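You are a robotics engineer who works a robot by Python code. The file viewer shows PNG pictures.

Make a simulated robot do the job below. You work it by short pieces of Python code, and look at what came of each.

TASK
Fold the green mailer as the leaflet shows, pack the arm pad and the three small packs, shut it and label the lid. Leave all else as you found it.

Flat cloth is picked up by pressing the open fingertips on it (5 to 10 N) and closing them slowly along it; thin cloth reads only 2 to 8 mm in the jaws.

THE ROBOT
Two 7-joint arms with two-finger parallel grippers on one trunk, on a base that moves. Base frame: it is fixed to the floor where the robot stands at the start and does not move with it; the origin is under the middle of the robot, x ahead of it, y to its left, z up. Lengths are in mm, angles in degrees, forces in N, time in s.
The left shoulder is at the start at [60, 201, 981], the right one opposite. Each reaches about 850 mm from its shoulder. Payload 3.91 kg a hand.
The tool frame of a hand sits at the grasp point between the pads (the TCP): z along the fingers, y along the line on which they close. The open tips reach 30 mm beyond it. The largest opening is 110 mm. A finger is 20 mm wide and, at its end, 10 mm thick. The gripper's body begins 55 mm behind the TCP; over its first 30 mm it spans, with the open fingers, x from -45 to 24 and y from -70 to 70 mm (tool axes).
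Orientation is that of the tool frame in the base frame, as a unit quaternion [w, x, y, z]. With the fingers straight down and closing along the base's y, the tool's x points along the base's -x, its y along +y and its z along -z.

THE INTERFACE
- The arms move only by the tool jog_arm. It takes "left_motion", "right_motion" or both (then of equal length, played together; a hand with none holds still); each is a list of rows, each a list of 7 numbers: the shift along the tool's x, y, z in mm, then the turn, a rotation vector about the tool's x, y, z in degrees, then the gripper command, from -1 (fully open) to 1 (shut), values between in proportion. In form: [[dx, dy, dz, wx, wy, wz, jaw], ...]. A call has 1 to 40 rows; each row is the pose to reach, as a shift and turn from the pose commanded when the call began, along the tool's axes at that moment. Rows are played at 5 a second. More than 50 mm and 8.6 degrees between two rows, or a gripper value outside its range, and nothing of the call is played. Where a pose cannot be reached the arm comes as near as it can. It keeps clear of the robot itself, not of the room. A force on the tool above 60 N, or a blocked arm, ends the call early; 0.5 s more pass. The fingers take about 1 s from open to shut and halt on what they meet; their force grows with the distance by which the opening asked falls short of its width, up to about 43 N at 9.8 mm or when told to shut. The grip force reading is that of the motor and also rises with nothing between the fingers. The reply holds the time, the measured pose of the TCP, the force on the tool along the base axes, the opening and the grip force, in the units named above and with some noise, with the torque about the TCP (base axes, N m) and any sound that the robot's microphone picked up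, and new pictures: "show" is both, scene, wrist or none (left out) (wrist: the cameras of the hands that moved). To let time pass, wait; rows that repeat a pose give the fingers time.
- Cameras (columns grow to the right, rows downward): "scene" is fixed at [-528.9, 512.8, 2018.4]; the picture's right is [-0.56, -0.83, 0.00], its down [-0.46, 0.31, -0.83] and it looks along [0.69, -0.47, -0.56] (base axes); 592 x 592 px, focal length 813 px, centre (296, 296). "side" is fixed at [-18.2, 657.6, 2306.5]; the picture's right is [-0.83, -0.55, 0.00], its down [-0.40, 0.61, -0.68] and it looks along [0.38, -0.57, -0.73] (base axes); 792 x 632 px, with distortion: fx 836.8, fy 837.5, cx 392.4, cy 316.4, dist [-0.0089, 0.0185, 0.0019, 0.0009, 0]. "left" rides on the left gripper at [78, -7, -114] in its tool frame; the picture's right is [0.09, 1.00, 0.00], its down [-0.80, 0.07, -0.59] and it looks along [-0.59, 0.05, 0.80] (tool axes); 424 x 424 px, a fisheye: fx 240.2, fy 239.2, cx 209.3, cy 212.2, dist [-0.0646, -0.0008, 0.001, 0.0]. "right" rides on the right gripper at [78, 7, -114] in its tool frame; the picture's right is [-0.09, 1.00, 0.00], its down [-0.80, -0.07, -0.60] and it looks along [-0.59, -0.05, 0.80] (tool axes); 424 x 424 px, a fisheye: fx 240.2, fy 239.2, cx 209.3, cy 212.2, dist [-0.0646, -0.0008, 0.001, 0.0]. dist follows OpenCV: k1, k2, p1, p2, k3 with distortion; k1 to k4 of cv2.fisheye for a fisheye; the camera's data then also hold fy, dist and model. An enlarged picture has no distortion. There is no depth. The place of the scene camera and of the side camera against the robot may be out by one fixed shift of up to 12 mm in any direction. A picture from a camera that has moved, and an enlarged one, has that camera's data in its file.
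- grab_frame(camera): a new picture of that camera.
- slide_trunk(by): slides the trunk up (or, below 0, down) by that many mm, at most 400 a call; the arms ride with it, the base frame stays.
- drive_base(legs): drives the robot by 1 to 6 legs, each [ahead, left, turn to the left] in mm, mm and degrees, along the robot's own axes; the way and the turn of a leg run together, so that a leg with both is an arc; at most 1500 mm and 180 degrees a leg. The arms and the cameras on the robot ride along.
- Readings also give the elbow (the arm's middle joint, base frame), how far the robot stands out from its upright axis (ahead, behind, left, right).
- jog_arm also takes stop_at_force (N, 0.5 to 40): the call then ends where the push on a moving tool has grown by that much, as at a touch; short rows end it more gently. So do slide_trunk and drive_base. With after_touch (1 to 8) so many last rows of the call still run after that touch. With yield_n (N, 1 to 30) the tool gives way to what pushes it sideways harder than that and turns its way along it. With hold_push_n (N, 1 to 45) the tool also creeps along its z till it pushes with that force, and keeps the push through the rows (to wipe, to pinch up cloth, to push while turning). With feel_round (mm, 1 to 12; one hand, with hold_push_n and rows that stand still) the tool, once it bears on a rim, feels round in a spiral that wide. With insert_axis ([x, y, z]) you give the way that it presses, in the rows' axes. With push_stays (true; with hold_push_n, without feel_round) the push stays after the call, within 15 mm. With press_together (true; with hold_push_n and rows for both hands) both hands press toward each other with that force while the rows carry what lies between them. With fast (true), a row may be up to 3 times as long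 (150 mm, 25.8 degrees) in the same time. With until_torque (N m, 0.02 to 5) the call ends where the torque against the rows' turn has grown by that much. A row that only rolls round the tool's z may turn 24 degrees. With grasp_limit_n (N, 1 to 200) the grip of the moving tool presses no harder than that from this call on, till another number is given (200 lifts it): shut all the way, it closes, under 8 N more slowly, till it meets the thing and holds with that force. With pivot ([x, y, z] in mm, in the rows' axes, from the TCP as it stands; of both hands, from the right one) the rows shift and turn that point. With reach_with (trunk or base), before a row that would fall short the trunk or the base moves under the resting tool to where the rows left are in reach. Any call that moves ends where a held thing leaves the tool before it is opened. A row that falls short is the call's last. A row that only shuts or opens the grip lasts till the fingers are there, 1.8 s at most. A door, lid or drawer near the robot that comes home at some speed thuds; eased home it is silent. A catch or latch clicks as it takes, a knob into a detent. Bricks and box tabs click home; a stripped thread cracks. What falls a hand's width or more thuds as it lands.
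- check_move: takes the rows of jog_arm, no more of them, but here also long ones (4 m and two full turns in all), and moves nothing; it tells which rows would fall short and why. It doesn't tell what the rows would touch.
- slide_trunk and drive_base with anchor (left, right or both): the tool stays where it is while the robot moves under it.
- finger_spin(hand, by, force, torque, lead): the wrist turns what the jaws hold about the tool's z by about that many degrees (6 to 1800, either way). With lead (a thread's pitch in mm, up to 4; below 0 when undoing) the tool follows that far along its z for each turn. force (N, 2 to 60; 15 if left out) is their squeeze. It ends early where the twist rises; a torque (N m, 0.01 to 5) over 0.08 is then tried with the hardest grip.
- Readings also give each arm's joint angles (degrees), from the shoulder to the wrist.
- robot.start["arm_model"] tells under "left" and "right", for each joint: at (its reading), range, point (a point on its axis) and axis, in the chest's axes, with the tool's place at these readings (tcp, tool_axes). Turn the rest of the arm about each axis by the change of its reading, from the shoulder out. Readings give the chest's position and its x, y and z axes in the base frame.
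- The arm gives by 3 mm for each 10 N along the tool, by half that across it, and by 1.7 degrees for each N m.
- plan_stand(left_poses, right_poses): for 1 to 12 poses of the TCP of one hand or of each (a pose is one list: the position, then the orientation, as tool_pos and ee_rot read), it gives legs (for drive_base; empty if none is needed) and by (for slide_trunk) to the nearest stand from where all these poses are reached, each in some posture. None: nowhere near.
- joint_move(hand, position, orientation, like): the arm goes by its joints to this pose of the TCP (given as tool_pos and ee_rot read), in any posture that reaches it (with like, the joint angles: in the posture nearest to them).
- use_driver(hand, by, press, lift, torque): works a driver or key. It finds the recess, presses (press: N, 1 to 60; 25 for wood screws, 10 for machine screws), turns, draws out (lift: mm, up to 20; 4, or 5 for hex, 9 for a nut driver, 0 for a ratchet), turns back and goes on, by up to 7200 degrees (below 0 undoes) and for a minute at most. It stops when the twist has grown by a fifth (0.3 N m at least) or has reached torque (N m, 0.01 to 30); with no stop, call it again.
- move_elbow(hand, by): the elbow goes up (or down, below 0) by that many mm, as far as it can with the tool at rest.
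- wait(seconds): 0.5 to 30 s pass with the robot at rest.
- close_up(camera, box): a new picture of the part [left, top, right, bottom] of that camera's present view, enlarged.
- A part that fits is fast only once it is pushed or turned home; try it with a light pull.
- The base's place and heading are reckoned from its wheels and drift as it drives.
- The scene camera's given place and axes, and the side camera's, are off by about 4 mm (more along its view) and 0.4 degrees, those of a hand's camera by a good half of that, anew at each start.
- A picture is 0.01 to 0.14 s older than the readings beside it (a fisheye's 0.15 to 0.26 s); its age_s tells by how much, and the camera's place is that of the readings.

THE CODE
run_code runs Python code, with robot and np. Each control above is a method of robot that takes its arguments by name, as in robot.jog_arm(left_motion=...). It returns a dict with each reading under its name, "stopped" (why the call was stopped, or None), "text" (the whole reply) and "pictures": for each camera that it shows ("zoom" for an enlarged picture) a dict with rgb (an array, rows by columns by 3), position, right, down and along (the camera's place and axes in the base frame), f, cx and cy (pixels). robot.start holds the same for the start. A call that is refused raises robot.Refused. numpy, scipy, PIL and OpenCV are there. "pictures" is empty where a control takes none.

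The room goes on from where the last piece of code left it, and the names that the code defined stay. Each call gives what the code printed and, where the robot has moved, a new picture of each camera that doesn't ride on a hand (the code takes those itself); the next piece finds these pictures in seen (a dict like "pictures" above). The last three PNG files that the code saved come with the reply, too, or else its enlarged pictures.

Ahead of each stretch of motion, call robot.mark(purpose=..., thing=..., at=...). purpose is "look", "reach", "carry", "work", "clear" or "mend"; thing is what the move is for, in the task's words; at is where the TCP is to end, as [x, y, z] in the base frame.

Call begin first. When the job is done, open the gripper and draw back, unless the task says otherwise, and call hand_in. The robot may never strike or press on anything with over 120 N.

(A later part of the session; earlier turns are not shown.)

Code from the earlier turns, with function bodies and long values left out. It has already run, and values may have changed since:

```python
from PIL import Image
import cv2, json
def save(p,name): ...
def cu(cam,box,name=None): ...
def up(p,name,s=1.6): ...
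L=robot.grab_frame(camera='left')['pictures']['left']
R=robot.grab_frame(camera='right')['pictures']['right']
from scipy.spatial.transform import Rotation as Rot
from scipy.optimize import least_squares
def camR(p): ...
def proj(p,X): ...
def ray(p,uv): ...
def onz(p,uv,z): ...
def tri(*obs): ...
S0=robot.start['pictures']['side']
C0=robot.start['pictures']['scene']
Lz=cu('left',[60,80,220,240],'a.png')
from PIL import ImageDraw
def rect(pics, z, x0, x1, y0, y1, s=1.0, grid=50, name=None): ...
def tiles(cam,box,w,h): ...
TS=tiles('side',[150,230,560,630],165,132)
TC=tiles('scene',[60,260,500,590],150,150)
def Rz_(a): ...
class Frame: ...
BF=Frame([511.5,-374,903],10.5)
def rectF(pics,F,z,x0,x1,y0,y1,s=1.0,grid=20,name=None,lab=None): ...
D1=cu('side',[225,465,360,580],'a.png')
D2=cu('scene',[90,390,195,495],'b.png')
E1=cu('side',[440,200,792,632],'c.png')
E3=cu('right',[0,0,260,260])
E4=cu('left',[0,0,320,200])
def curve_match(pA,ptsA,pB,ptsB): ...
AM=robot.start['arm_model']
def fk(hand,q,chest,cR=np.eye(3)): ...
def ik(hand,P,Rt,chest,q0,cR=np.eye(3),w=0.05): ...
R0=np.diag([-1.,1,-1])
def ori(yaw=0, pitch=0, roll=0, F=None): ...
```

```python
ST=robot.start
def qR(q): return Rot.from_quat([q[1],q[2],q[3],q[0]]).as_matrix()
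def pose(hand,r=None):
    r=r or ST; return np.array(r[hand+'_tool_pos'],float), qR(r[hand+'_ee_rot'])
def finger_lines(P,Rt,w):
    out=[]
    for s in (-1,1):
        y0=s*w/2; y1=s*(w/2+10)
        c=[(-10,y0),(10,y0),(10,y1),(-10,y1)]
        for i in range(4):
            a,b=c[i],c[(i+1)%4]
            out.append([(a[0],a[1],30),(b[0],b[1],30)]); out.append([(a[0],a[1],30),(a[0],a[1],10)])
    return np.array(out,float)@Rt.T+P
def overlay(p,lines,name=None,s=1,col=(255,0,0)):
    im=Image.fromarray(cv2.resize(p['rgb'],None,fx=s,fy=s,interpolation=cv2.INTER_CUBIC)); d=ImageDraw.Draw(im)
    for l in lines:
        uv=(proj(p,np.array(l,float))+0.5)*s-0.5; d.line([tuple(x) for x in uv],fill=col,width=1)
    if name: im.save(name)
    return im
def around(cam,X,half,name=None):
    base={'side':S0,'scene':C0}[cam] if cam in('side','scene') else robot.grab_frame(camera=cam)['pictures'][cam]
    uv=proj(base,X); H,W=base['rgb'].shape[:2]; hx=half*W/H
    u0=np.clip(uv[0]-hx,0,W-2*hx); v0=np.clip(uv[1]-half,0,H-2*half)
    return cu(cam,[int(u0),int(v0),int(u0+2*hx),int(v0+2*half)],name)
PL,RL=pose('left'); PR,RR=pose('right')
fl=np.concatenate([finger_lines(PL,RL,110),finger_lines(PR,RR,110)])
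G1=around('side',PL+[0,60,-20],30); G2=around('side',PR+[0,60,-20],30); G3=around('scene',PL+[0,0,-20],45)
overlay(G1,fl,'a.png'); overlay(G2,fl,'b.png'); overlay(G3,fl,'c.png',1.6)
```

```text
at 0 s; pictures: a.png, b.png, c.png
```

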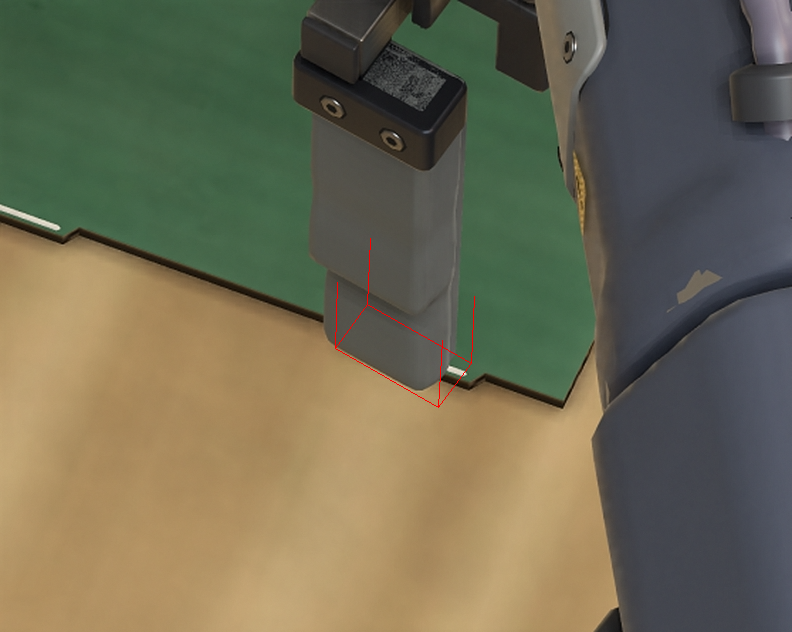

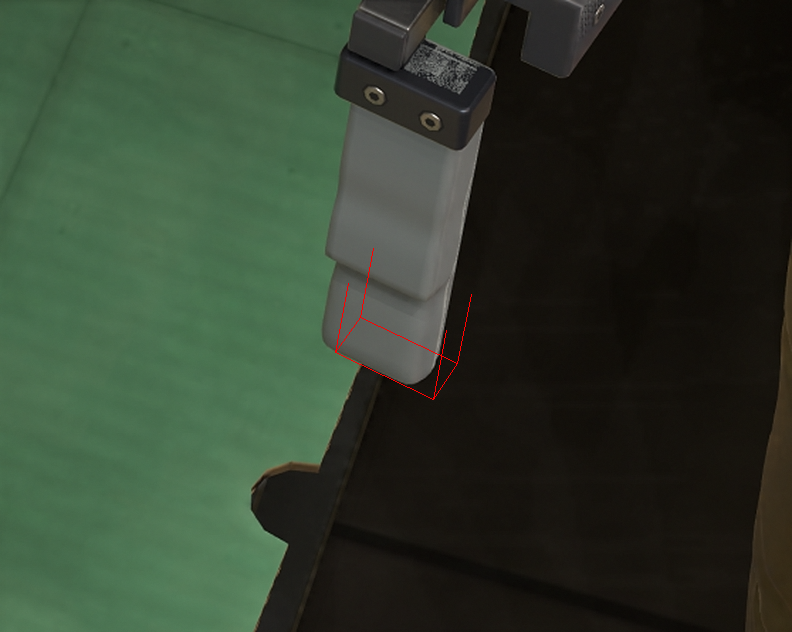

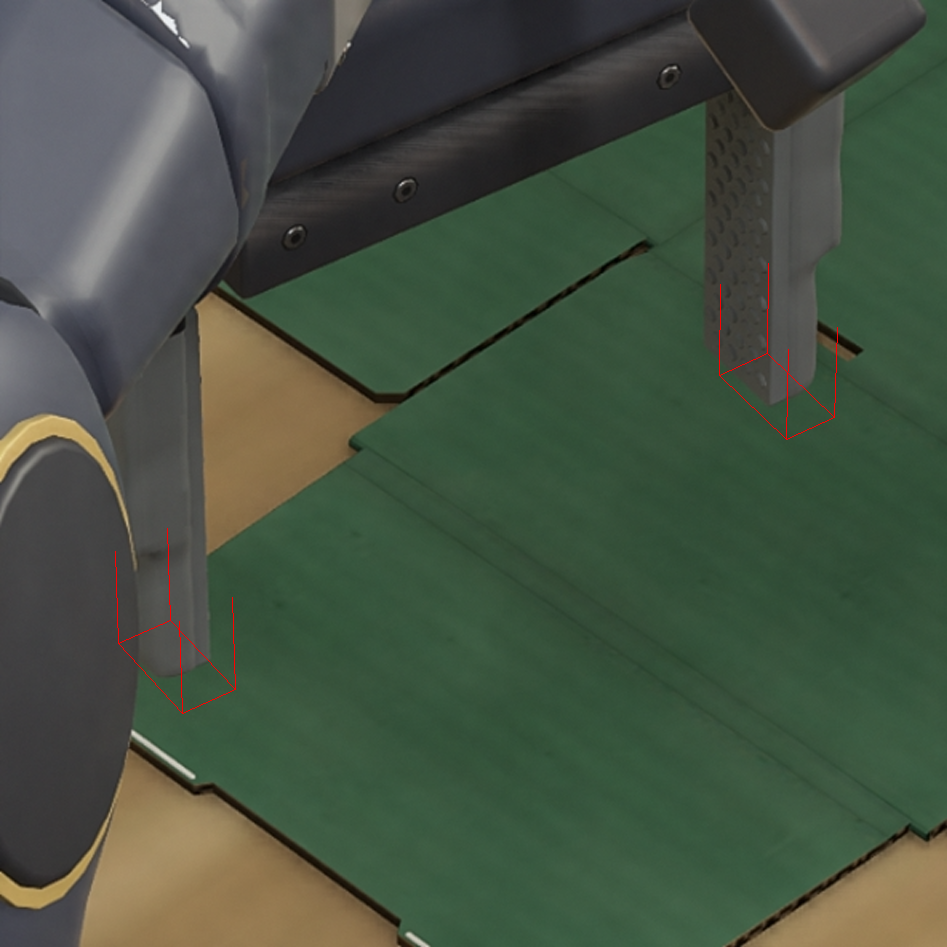

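```python
from scipy.spatial.transform import Slerp
SHIFT=np.array([1.,3.,4.])
def fix(p):
    if not p.get('_fixed') and np.array(p['position'])[2]>1900:
        p['position']=np.array(p['position'],float)-SHIFT; p['_fixed']=True
    return p
for p in [S0,C0,D1,D2]+TS+TC: fix(p)
def cu(cam,box,name=None):
    p=fix(robot.close_up(camera=cam,box=box)['pictures']['zoom'])
    if name: save(p,name)
    return p
def grab(cam): return fix(robot.grab_frame(camera=cam)['pictures'][cam])
BF=Frame([510.5,-377.5,899],10.6)
CMD={h:pose(h) for h in('left','right')}; JAW={'left':110.,'right':110.}
def sync(h): CMD[h]=pose(h)
def tipW(loc,Rt,off=(0,0,30),F=None):
    # TCP in base frame such that tool point off lies at box-frame loc
    return (F or BF).w(loc)-Rt@np.array(off,float)
def plan(h,wps,v=35,wv=7,rad=30,start=None,n=None,ease=True):
    # wps: list of (P,R,width[,rad]); flowing path with rounded corners
    P0,R0_,w0=start if start is not None else (CMD[h][0],CMD[h][1],JAW[h])
    K=[(np.array(P0,float),R0_,w0,0)]+[(np.array(w[0],float),w[1],w[2],(w[3] if len(w)>3 else rad)) for w in wps]
    Ps=np.array([k[0] for k in K]); Rs=Rot.from_matrix(np.array([k[1] for k in K])); Ws=np.array([k[2] for k in K],float)
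    dl=np.linalg.norm(np.diff(Ps,axis=0),axis=1); da=np.degrees((Rs[1:]*Rs[:-1].inv()).magnitude())
    c=np.maximum(np.maximum(dl/v,da/wv),1e-3); T=np.r_[0,np.cumsum(c)]
    t=np.linspace(0,T[-1],1500); Pd=np.stack([np.interp(t,T,Ps[:,i]) for i in range(3)],-1)
    for i in range(1,len(K)-1):
        r=K[i][3]
        if r<=0 or dl[i-1]<1e-6 or dl[i]<1e-6: continue
        f0=min(r/dl[i-1],0.5); f1=min(r/dl[i],0.5)
        ta=T[i]-f0*c[i-1]; tb=T[i]+f1*c[i]; A=Ps[i]+(Ps[i-1]-Ps[i])*f0; Bq=Ps[i]+(Ps[i+1]-Ps[i])*f1
        m=(t>=ta)&(t<=tb); s=np.interp(t[m],[ta,T[i],tb],[0,.5,1])[:,None]
        Pd[m]=(1-s)**2*A+2*s*(1-s)*Ps[i]+s*s*Bq
    N=n or int(np.ceil(T[-1]))+(1 if ease else 0); N=max(N,1)
    if ease and N>=3:
        st=np.ones(N); st[0]=st[-1]=0.5
    else: st=np.ones(N)
    tt=np.clip(np.cumsum(st)/st.sum()*T[-1],0,T[-1]); sl=Slerp(T,Rs)
    return [(np.array([np.interp(x,t,Pd[:,i]) for i in range(3)]),sl(x).as_matrix(),float(np.interp(x,T,Ws))) for x in tt]
def torows(h,path):
    P0,Rc=CMD[h]
    return [[*map(float,Rc.T@(P-P0)),*map(float,np.degrees(Rot.from_matrix(Rc.T@R_).as_rotvec())),float(np.clip(1-w/55,-1,1))] for P,R_,w in path]
def report(r,hands=('left','right')):
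    print('t',r.get('time'),'stopped:',r['stopped'])
    for h in hands:
        P,Rt=pose(h,r); print(' ',h,'tip',BF.l(P+Rt[:,2]*30),'err',BF.R.T@(P-CMD[h][0]),'%.1f deg'%np.degrees(Rot.from_matrix(Rt@CMD[h][1].T).magnitude()),'F',BF.R.T@np.array(r[h+'_force']),'w',r[h+'_width'],'gf',r[h+'_finger_force'],'elb',BF.l(r[h+'_elbow']))
    known=('time','left_','right_','trunk travel','robot x','stands out','chest')
    for ln in r['text'].split('\n'):
        if not ln.startswith(known): print('  >',ln)
def go(left=None,right=None,quiet=False,**kw):
    global ST
    ps={h:list(p) for h,p in(('left',left),('right',right)) if p}
    N=max(len(p) for p in ps.values())
    for h in ps: ps[h]+= [ps[h][-1]]*(N-len(ps[h]))
    r=robot.jog_arm(**{h+'_motion':torows(h,p) for h,p in ps.items()},**kw); ST=r
    for h,p in ps.items():
        JAW[h]=p[-1][2]
        if r['stopped'] or 'hold_push_n' in kw: sync(h)
        else: CMD[h]=(p[-1][0],p[-1][1])
    if not quiet: report(r,tuple(ps))
    return r
def chk(left=None,right=None):
    ps={h:list(p) for h,p in(('left',left),('right',right)) if p}
    N=max(len(p) for p in ps.values())
    for h in ps: ps[h]+= [ps[h][-1]]*(N-len(ps[h]))
    r=robot.check_move(**{h+'_motion':torows(h,p) for h,p in ps.items()}); print(N,'rows:',r['text']); return r
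def mark(purpose,thing,at): robot.mark(purpose=purpose,thing=thing,at=[float(round(x,1)) for x in at])
chest=np.array([52,-140,981.])
tests=[('right',(10,-35,0),ori(0)),('left',(-150,95,-15),ori(-20,32,-15)),('left',(112,134,-3),ori(0)),('left',(0,35,0),ori(0)),('right',(0,-232,-8),ori(0)),('right',(0,-120,5),ori(0)),('left',(0,232,-3),ori(0)),('right',(60,-170,20),ori(0,15)),('left',(335,210,0),ori(-20,25)),('left',(225,260,0),ori(-20,10)),('right',(76,-150,200),ori(0,20)),('left',(100,0,300),ori(-40,45))]
for h,loc,Rt in tests:
    q,e,ea,pts=ik(h,tipW(loc,Rt),Rt,chest,np.array(AM[h]['at']))
    print(h,loc,'err %.1f %.1f'%(e,ea),q,'elbow',BF.l(pts[3]))
```

```text
right (10, -35, 0) err 0.0 0.0 [  5.   24.2   4.1  92.9 -24.1  64.7  -1. ] elbow [-272.1  -30.   368.3]
left (-150, 95, -15) err 0.1 0.1 [-93.1  41.3 -31.3 118.2 -21.   14.1  71.8] elbow [-346.5  388.7  397.2]
left (112, 134, -3) err 0.0 0.0 [-36.3  61.   -6.6  52.4 -11.3  78.1  46.6] elbow [-97.8 355.9 296.4]
left (0, 35, 0) err 0.0 0.0 [-49.9  65.   -5.1  51.7  -9.1  78.5  60.7] elbow [-149.5  301.8  297.1]
right (0, -232, -8) err 0.0 0.0 [ 24.9  32.1   1.   69.1 -19.8  71.5 -29.6] elbow [-257.4  -86.   326. ]
right (0, -120, 5) err 0.0 0.0 [ 14.   24.3   2.3  85.9 -22.3  67.2 -14.2] elbow [-278.9  -49.3  360.7]
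left (0, 232, -3) err 0.0 0.0 [-41.6  36.7  -9.3  94.6 -12.7  61.1  51.6] elbow [-169.8  445.9  382.8]
right (60, -170, 20) err 0.0 0.0 [ 20.4  26.3   4.2  78.5 -16.   56.9 -23.5] elbow [-276.4  -65.8  349.6]
left (335, 210, 0) err 0.1 0.0 [-19.3  68.8  -5.4  31.2 -18.7  61.7  10.6] elbow [-29.9 396.7 233. ]
left (225, 260, 0) err 0.0 0.0 [-20.9  53.2  -5.   57.6 -18.   66.5  13.7] elbow [-67.6 438.8 305.9]
right (76, -150, 200) err 0.0 0.0 [ 11.6  21.3   6.1  56.6 -15.3  80.6 -20.8] elbow [-292.3  -40.7  370.2]
left (100, 0, 300) err 0.1 0.0 [-53.2  51.   -4.2  33.4 -24.   68.1  18.4] elbow [-180.3  354.8  354.3]
at 0 s; pictures: none, as the robot has not moved
```

```python
mark('reach','green mailer',ST['right_tool_pos'])
r=robot.drive_base(legs=[[50,-140,0]],anchor='right'); ST=r; print(r['text'])
sync('left'); sync('right'); report(r)
L1=grab('left'); R1=grab('right')
up(L1,'a.png',2); up(R1,'b.png',2)
```

```text
time: 3.7
left_tool_pos: [419.9, -219.6, 1085.7]
left_ee_rot: [0.0, 0.001, 1.0, 0.001]
left_force: [-0.3, -0.3, 0.5]
left_torque: [-0.04, -0.01, -0.01]
left_width: 110.0
left_finger_force: 0.0
left_joint angles: [-52.0, 32.1, -3.5, 74.5, -11.2, 88.8, 50.5]
left_elbow: [222.8, 25.5, 1299.1]
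right_tool_pos: [322.7, -403.2, 1067.2]
right_ee_rot: [-0.002, 0.001, 1.0, 0.001]
right_force: [-0.1, 1.0, -0.2]
right_torque: [-0.01, 0.03, 0.0]
right_width: 109.9
right_finger_force: 0.0
right_joint angles: [9.5, -17.0, 16.0, 111.8, -15.3, 86.8, 6.9]
right_elbow: [11.0, -442.0, 1290.6]
trunk travel left (down, up): [-425.0, 165.0]
robot x, y, heading: [51.1, -145.2, -0.2]
stands out: [422.0, 287.0, 298.0, 359.0]
chest position: [52.0, -143.8, 980.1]
chest axes: [[1.0, -0.0035, -0.001], [0.0035, 1.0, 0.0007], [0.001, -0.0007, 1.0]]
t 3.7 stopped: None
  left tip [-60.  171.9 156.7] err [0. 0. 0.] 0.0 deg F [-0.4 -0.2  0.5] w 110.0 gf 0.0 elb [-208.7  449.   400.1]
  right tip [-189.4    9.4  138.2] err [0. 0. 0.] 0.0 deg F [ 0.1  1.  -0.2] w 109.9 gf 0.0 elb [-502.8   28.5  391.6]
at 4 s; pictures: scene, side, a.png, b.png
```

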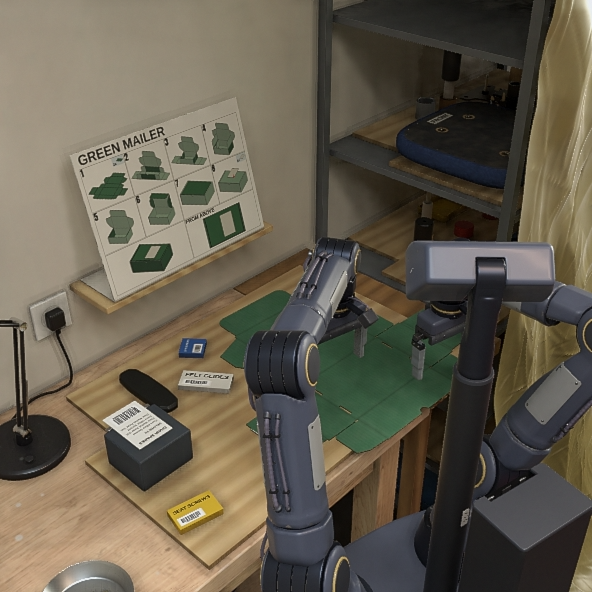

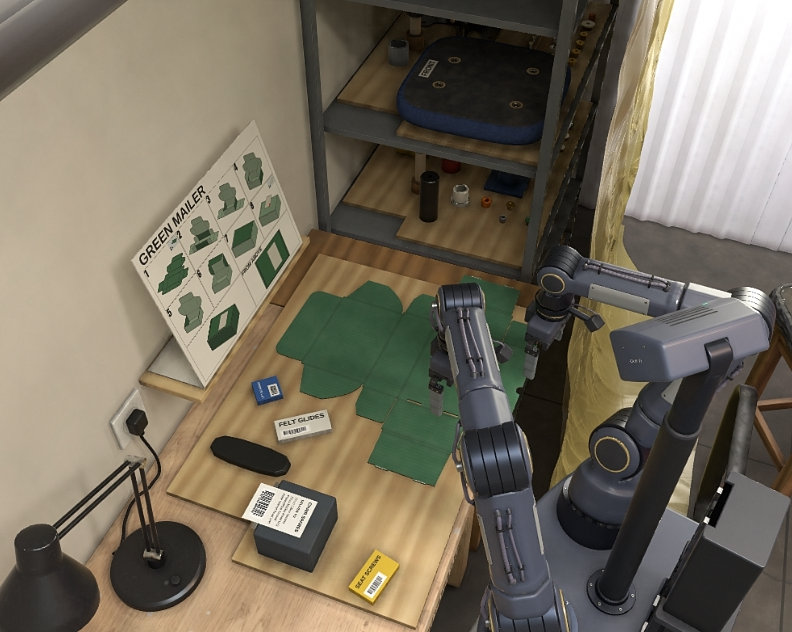

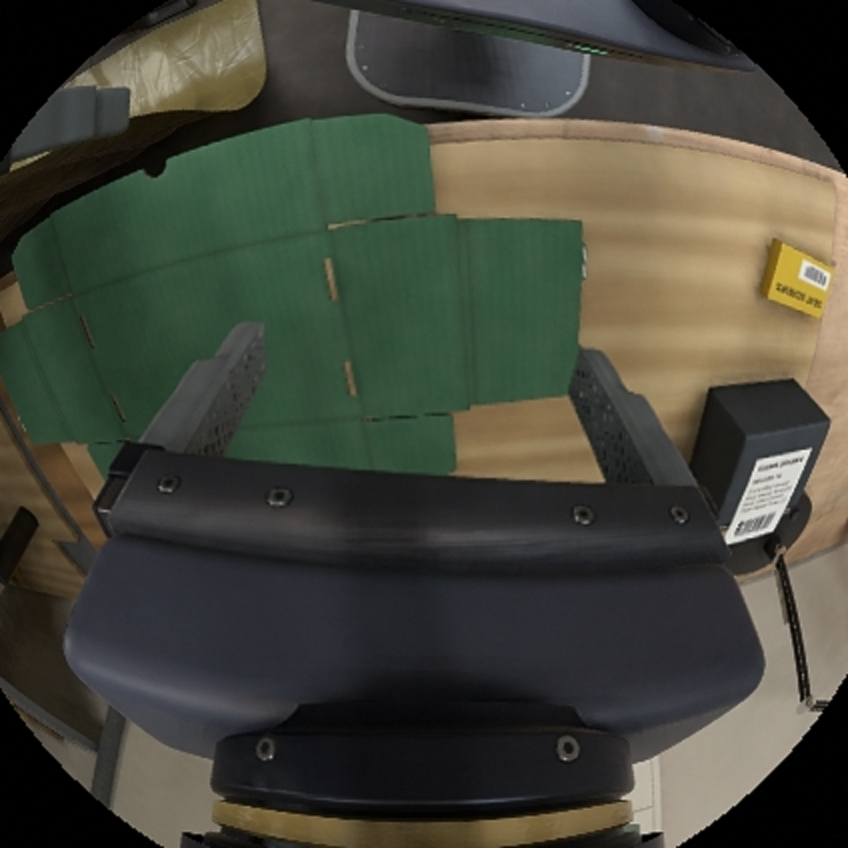

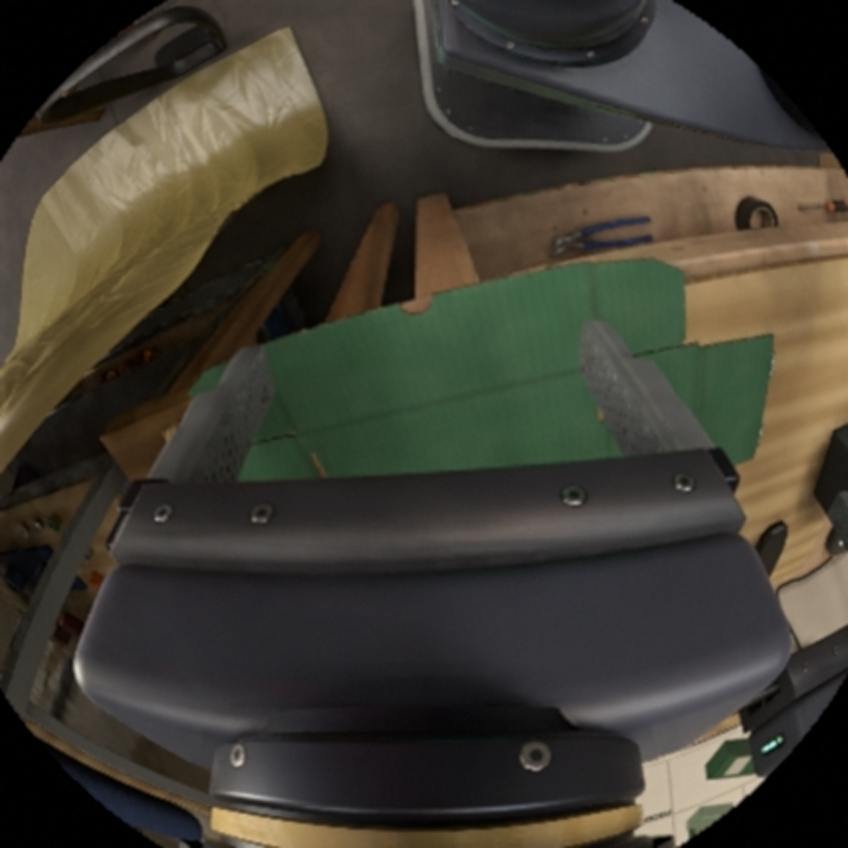

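```python
def hingeT(p,ax,a):
    T=np.eye(4); Rm=Rot.from_rotvec(np.array(ax,float)*np.radians(a)).as_matrix(); T[:3,:3]=Rm; p=np.array(p,float); T[:3,3]=p-Rm@p; return T
HZ=-1.5
def boxmodel(a={},F=None,z=0):
    F=F or BF; g=lambda k:a.get(k,0); out={}
    I=np.eye(4)
    Tf=hingeT((-76.3,0,HZ),(0,1,0),g('front')); Tb=hingeT((76.3,0,HZ),(0,-1,0),g('back'))
    Tl=Tb@hingeT((157.3,0,HZ),(0,-1,0),g('lid')); Tt=Tl@hingeT((306,0,HZ),(0,-1,0),g('tuck'))
    def add(n,T,pts): 
        P=np.array([(x,y,z,1) for x,y in pts],float)@T.T; out[n]=F.w(P[:,:3])
    add('base',I,[(-76.3,-120.3),(76.3,-120.3),(76.3,120.3),(-76.3,120.3)])
    add('front',Tf,[(-76.3,-117),(-76.3,117),(-157,117),(-157,10),(-147,0),(-157,-10),(-157,-117)])
    add('back',Tb,[(76.3,-117),(76.3,117),(157.3,117),(157.3,-117)])
    add('lid',Tl,[(157.3,-109.5),(157.3,109.5),(306,109.5),(306,-109.5)])
    add('tuck',Tt,[(306,-104.5),(306,104.5),(360,104.5),(375,98),(381,84),(381,-84),(375,-98),(360,-104.5)])
    for s,k in((1,'L'),(-1,'R')):
        ear=[(79.3,117),(79.3,184),(84,189),(139,189),(151.5,164),(155,117)]
        add('eF'+k,Tf@hingeT((0,s*117,HZ),(s,0,0),g('eF'+k)),[(-x,s*y) for x,y in ear])
        add('eB'+k,Tb@hingeT((0,s*117,HZ),(s,0,0),g('eB'+k)),[(x,s*y) for x,y in ear])
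        add('fl'+k,Tl@hingeT((0,s*109.5,HZ),(s,0,0),g('fl'+k)),[(x,s*y) for x,y in [(160,109.5),(161.5,120),(167,132),(177,145),(190,158),(205,170),(223,181),(274.5,181),(300,109.5)]])
        To=hingeT((0,s*120.3,HZ),(s,0,0),g('o'+k)); Ts=To@hingeT((0,s*201,HZ),(s,0,0),g('s'+k)); Ti=Ts@hingeT((0,s*207.5,HZ),(s,0,0),g('i'+k))
        add('o'+k,To,[(-77.7,s*120.3),(77.7,s*120.3),(77.7,s*201),(-77.7,s*201)])
        add('i'+k,Ti,[(x,s*y) for x,y in [(-73.5,207.5),(73.5,207.5),(70.5,286.7),(55,286.7),(54,289.7),(27,289.7),(26,286.7),(-26,286.7),(-27,289.7),(-54,289.7),(-55,286.7),(-70.5,286.7)]])
        for t in(1,-1): add('slot'+k+str(t),I,[(t*25,s*111.3),(t*56,s*111.3),(t*56,s*115.8),(t*25,s*115.8)])
    return out
def blines(a={},F=None,only=None,z=0):
    return [list(np.concatenate([np.linspace(P[i],P[(i+1)%len(P)],6) for i in range(len(P))])) for n,P in boxmodel(a,F,z).items() if only is None or n in only]
Lz1=cu('left',[40,40,310,250])
overlay(Lz1,blines(),'a.png',2.5)
overlay(cu('side',[250,250,560,510]),blines(),'b.png',1.3)
Rh=ori(0); Rp=ori(-15,35,-12)
pr=plan('right',[(tipW((-20,-30,70),Rh),Rh,100),(tipW((10,-35,40),Rh),Rh,100),(tipW((10,-35,8),Rh),Rh,100)])
pl=plan('left',[(tipW((-190,130,60),Rp),Rp,20),(tipW((-180,92,0),Rp),Rp,0)],n=len(pr)+1)
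chk(pl,pr)
```

```text
10 rows: left hand would fall short: row 10 (row 10: the arm would meet the other arm; short by 15.0 mm and 0.0 degrees; the last pose is in reach with the trunk moved by -50.0 mm; with reach_with the robot looks for a place from which the rows are in reach)
at 4 s; pictures: scene, side, a.png, b.png
```

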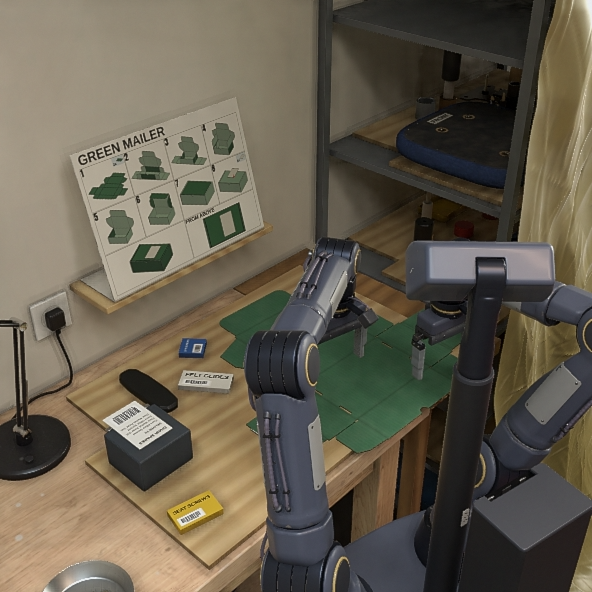

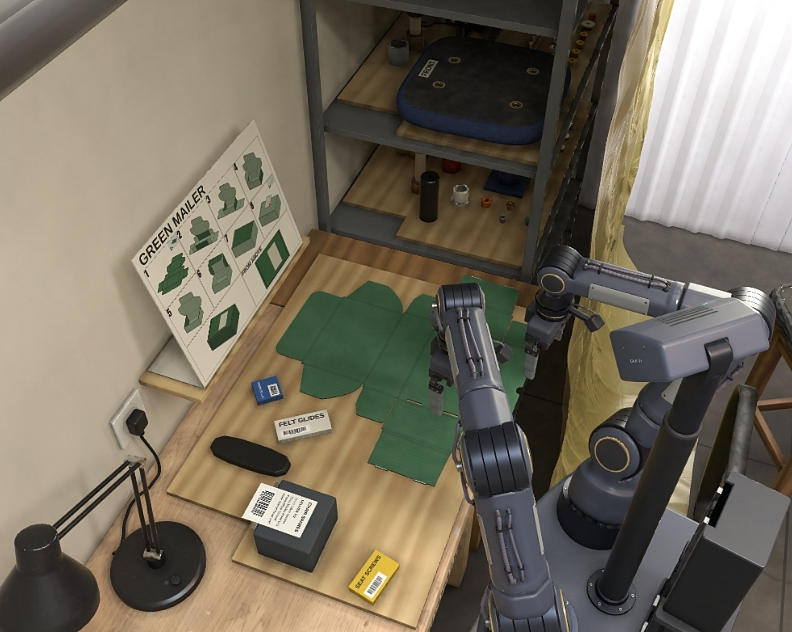

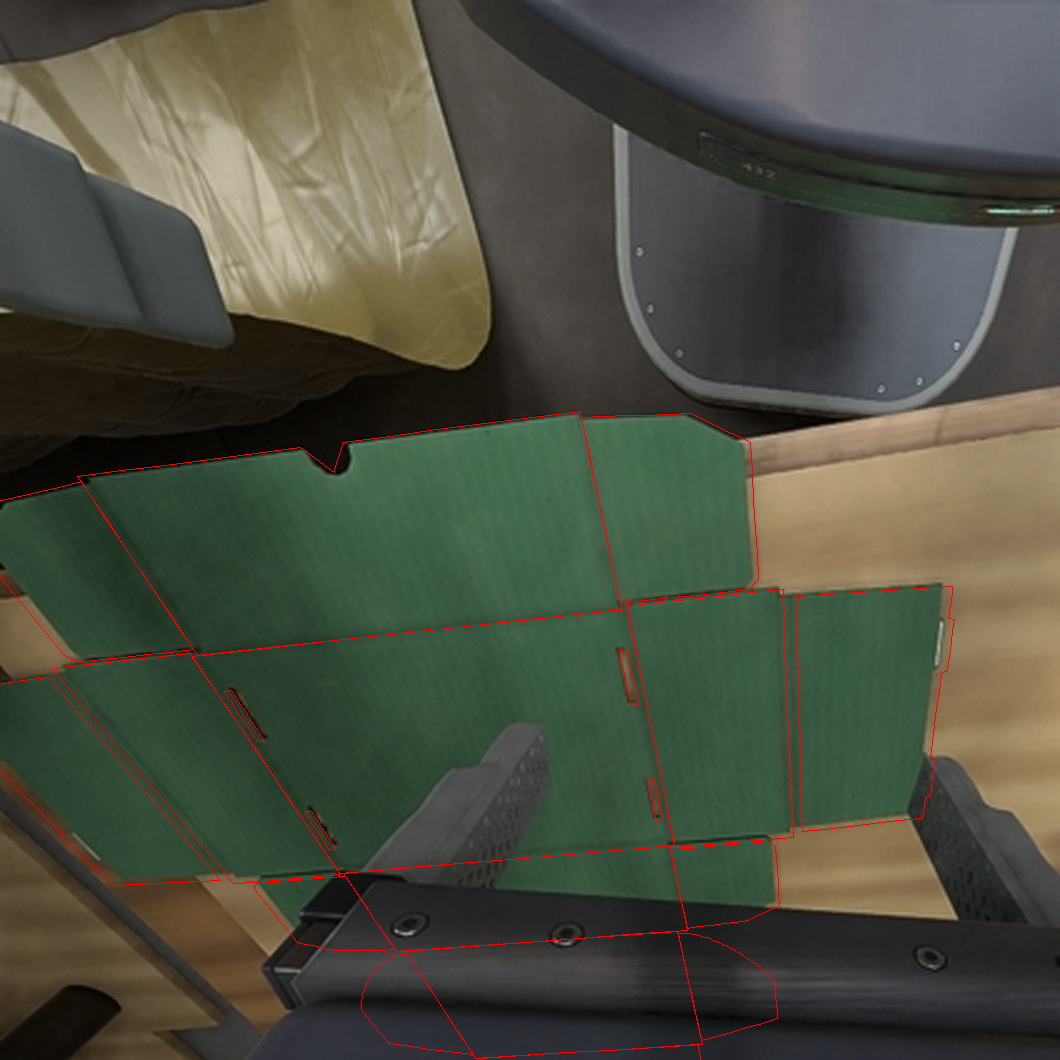

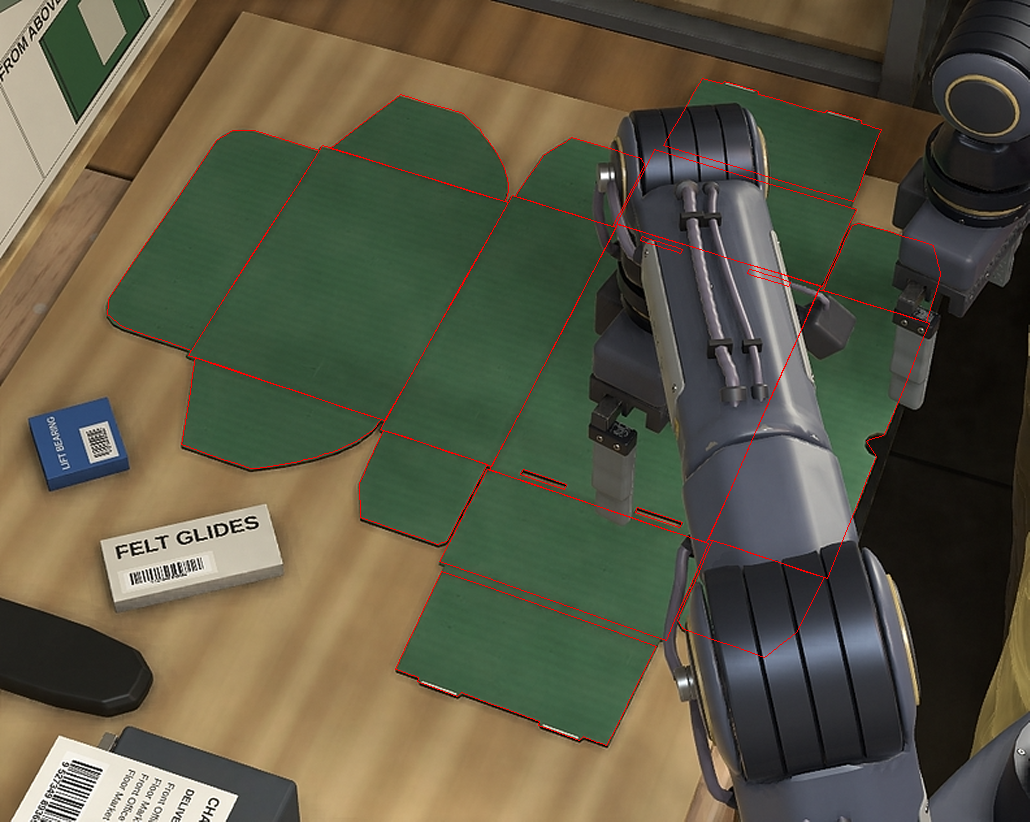

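```python
def lead(Rt,d,w=0):
    # tip corner of the (closed) fingers that leads along box direction d
    dd=Rt.T@(BF.R@np.array(d,float)); return np.array([9*np.sign(dd[0]),(w/2+9)*np.sign(dd[1]),30.])
for o in [(-35,38,0),(-45,36,8),(-50,34,12),(-60,28,18)]:
    Rp=ori(*o); dz=BF.R.T@Rp[:,2]; c=lead(Rp,(1,0,0.5))
    print(o,dz*100,'ramp',np.degrees(np.arctan2(dz[0],-dz[2])),c)
    pl=plan('left',[(tipW((-170,140,60),Rp,c),Rp,20),(tipW((-168,100,-5),Rp,c),Rp,0),(tipW((-149,100,-18),Rp,c),Rp,0)],n=len(pr)+3)
    chk(pl,pr)
```

```text
(-35, 38, 0) [ 50.4 -35.3 -78.8] ramp 32.61890643797948 [-9.  9. 30.]
12 rows: every row is in reach
(-45, 36, 8) [ 51.  -31.3 -80.1] ramp 32.48002892393788 [-9.  9. 30.]
12 rows: every row is in reach
(-50, 34, 12) [ 51.1 -28.5 -81.1] ramp 32.20975871971656 [-9.  9. 30.]
12 rows: every row is in reach
(-60, 28, 18) [ 49.1 -23.2 -84. ] ramp 30.308299107629605 [-9.  9. 30.]
12 rows: every row is in reach
at 4 s; pictures: scene, side
```

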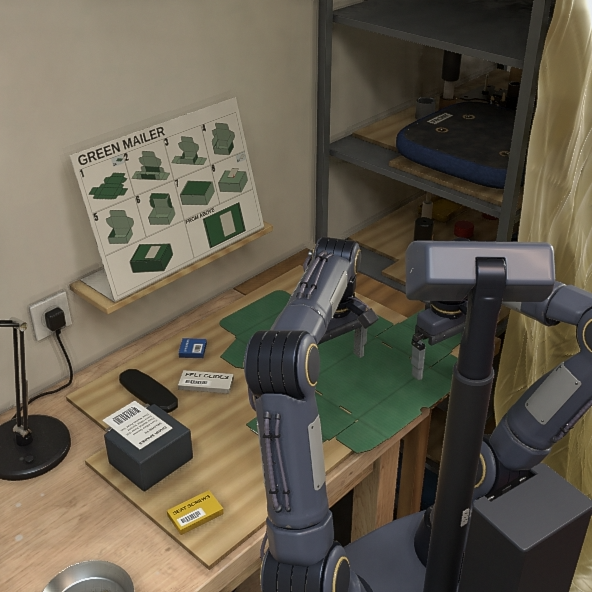

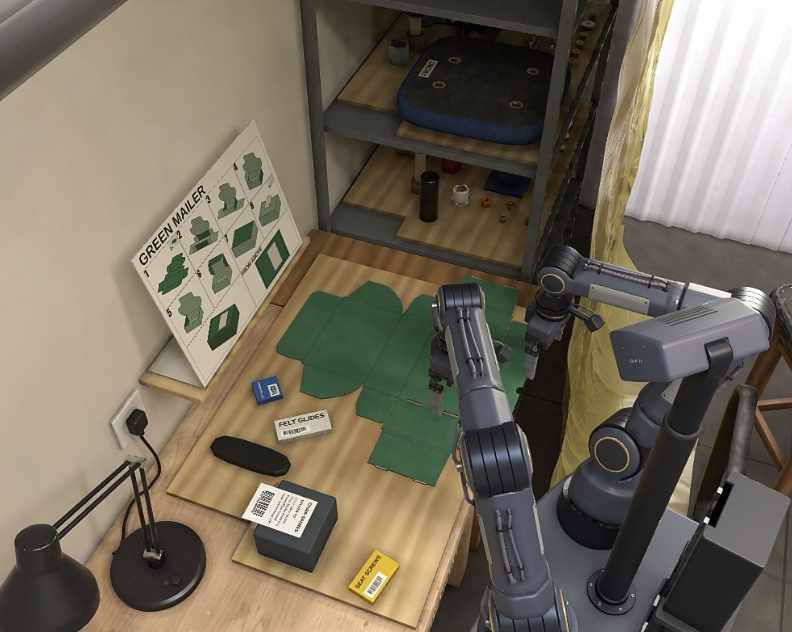

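```python
Rp=ori(-38,37,3); c=lead(Rp,(1,0,0.5))
pr=plan('right',[(tipW((-15,-30,70),Rh),Rh,100),(tipW((10,-35,35),Rh),Rh,100),(tipW((10,-35,5),Rh),Rh,100)])
pl=plan('left',[(tipW((-165,130,65),Rp,c),Rp,10),(tipW((-172,100,0),Rp,c),Rp,0)],n=len(pr))
mark('reach','green mailer',pr[-1][0])
go(pl,pr)
r=go(right=[CMD['right']+(100,)]*6,hold_push_n=14,push_stays=True)
print(r['text'])
R2=grab('right'); L2=grab('left')
overlay(R2,blines(),'a.png',2.2); overlay(L2,blines(),'b.png',2.2)
```

```text
t 7.0 stopped: None
  left tip [-185.    98.9   -3.5] err [-2.1  1.7  2.3] 0.1 deg F [ 0.2 -0.4  0. ] w 0.2 gf 31.6 elb [-309.6  398.8  404.2]
  right tip [  9.5 -35.8   6. ] err [-0.6 -0.6  1. ] 0.4 deg F [-0.1 -0.9 -0.4] w 99.7 gf 0.0 elb [-278.2  -43.8  364.3]
  > left joints allow a turn about the tool's z of: [250.0, 0.0]
  > right joints allow a turn about the tool's z of: [180.0, -190.0]
t 8.4 stopped: None
  right tip [  9.9 -34.9  -3.8] err [0. 0. 0.] 0.0 deg F [-1.4 -0.6 15.1] w 99.6 gf 0.1 elb [-276.9  -50.2  363. ]
  > right joints allow a turn about the tool's z of: [190.0, -190.0]
time: 8.4
left_tool_pos: [292.6, -307.9, 919.8]
left_ee_rot: [0.314, 0.217, 0.923, -0.05]
left_force: [-0.2, -1.1, 0.0]
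left_mean force: [0.04, 0.18, -0.06]
left_torque: [0.0, 0.02, 0.01]
left_width: 0.2
left_finger_force: 31.4
left_joint angles: [-84.2, 37.6, -7.1, 117.1, -56.6, 36.5, 96.0]
left_elbow: [132.8, -42.5, 1303.2]
right_tool_pos: [526.5, -410.0, 925.2]
right_ee_rot: [0.003, -0.091, 0.996, 0.0]
right_force: [-1.3, -0.9, 15.1]
right_mean force: [-0.7, -0.51, 8.78]
right_still pressing with: 14
right_torque: [0.12, 0.11, 0.03]
right_width: 99.6
right_finger_force: 0.1
right_joint angles: [10.7, 24.8, 12.8, 93.5, -28.2, 65.1, 2.9]
right_elbow: [247.6, -477.8, 1262.0]
right joints allow a turn about the tool's z of: [190.0, -190.0]
trunk travel left (down, up): [-425.0, 165.0]
robot x, y, heading: [51.0, -145.1, -0.2]
stands out: [523.0, 287.0, 287.0, 402.0]
chest position: [50.7, -143.1, 980.4]
chest axes: [[1.0, -0.0036, -0.0003], [0.0036, 1.0, 0.0007], [0.0003, -0.0007, 1.0]]
at 8 s; pictures: scene, side, a.png, b.png
```

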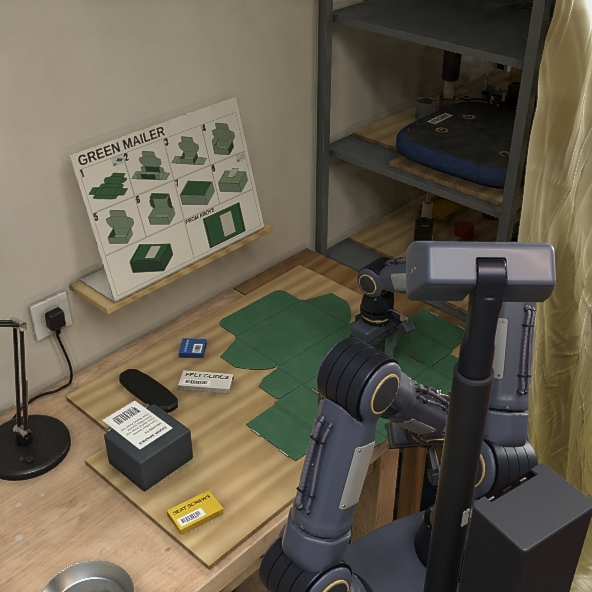

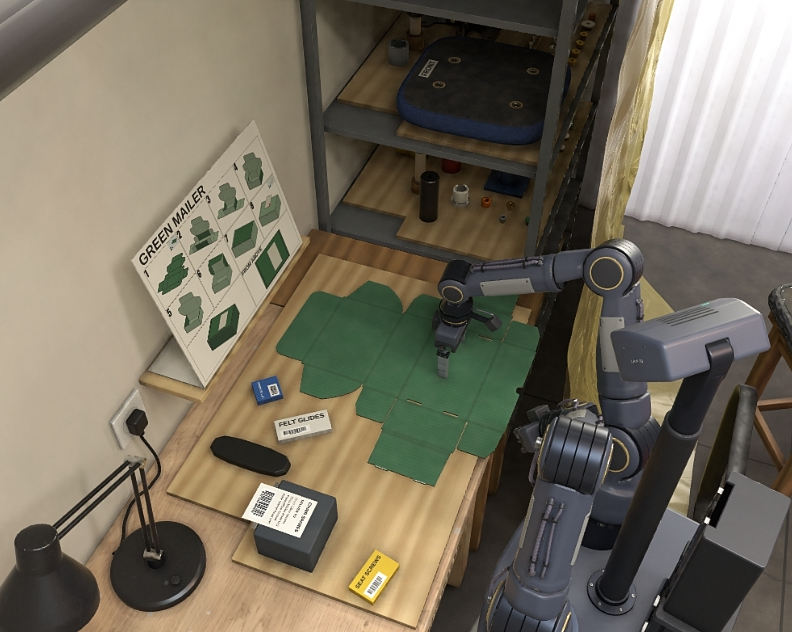

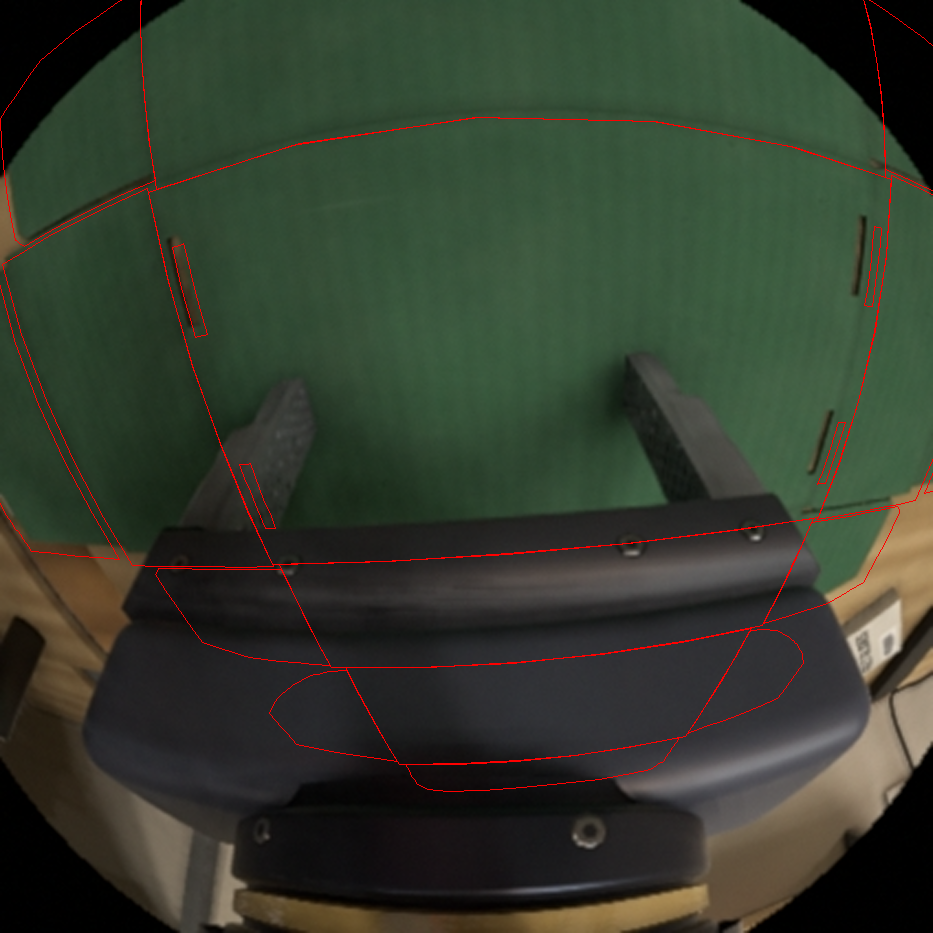

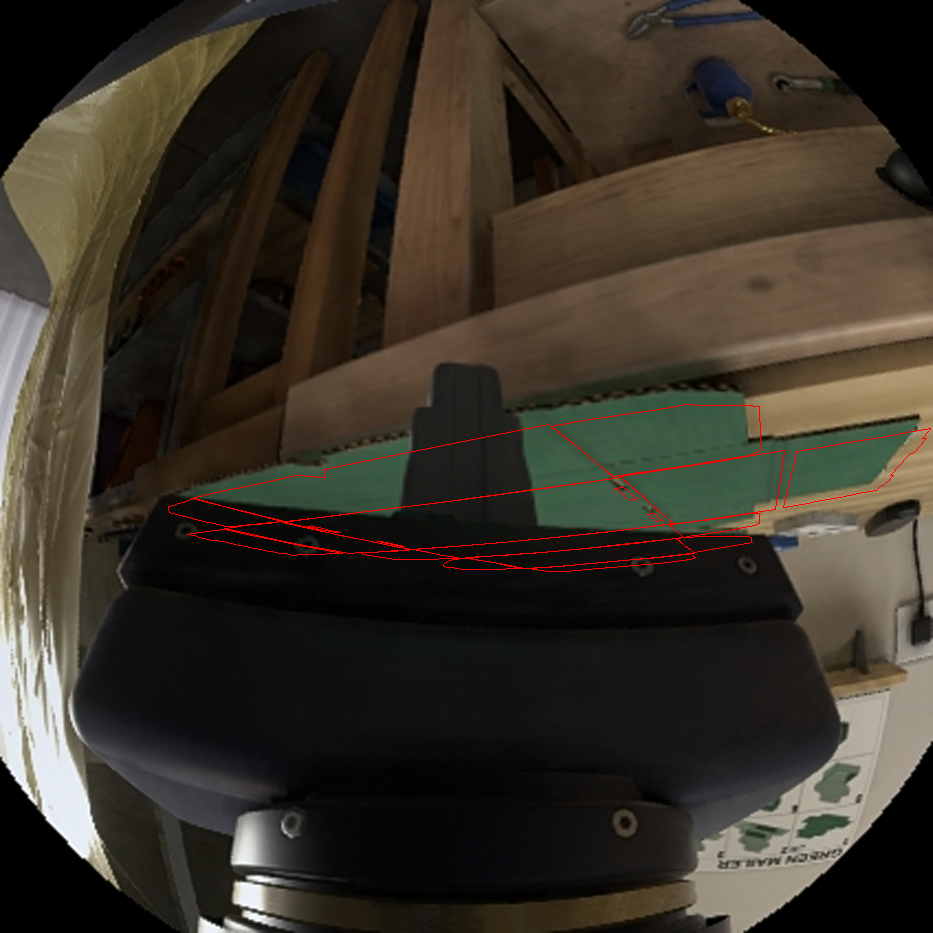

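```python
old=BF.o.copy()
BF=Frame([508.5,-381,895.5],10.6)
dsh=old-BF.o; SHIFT=SHIFT+dsh
for p in [S0,C0,D1,D2]+TS+TC: p['position']=p['position']-dsh
PR,RR=pose('right'); PL,RL=pose('left')
fl=list(finger_lines(PR,RR,99.6))+list(finger_lines(PL,RL,0))
G=around('side',PR+RR@[0,50,30],45); overlay(G,fl+blines(),'a.png',1.2)
overlay(R2,blines()+fl,'b.png',2.2); overlay(L2,blines()+fl,'c.png',2.2)
```

```text
at 8 s; pictures: a.png, b.png, c.png
```

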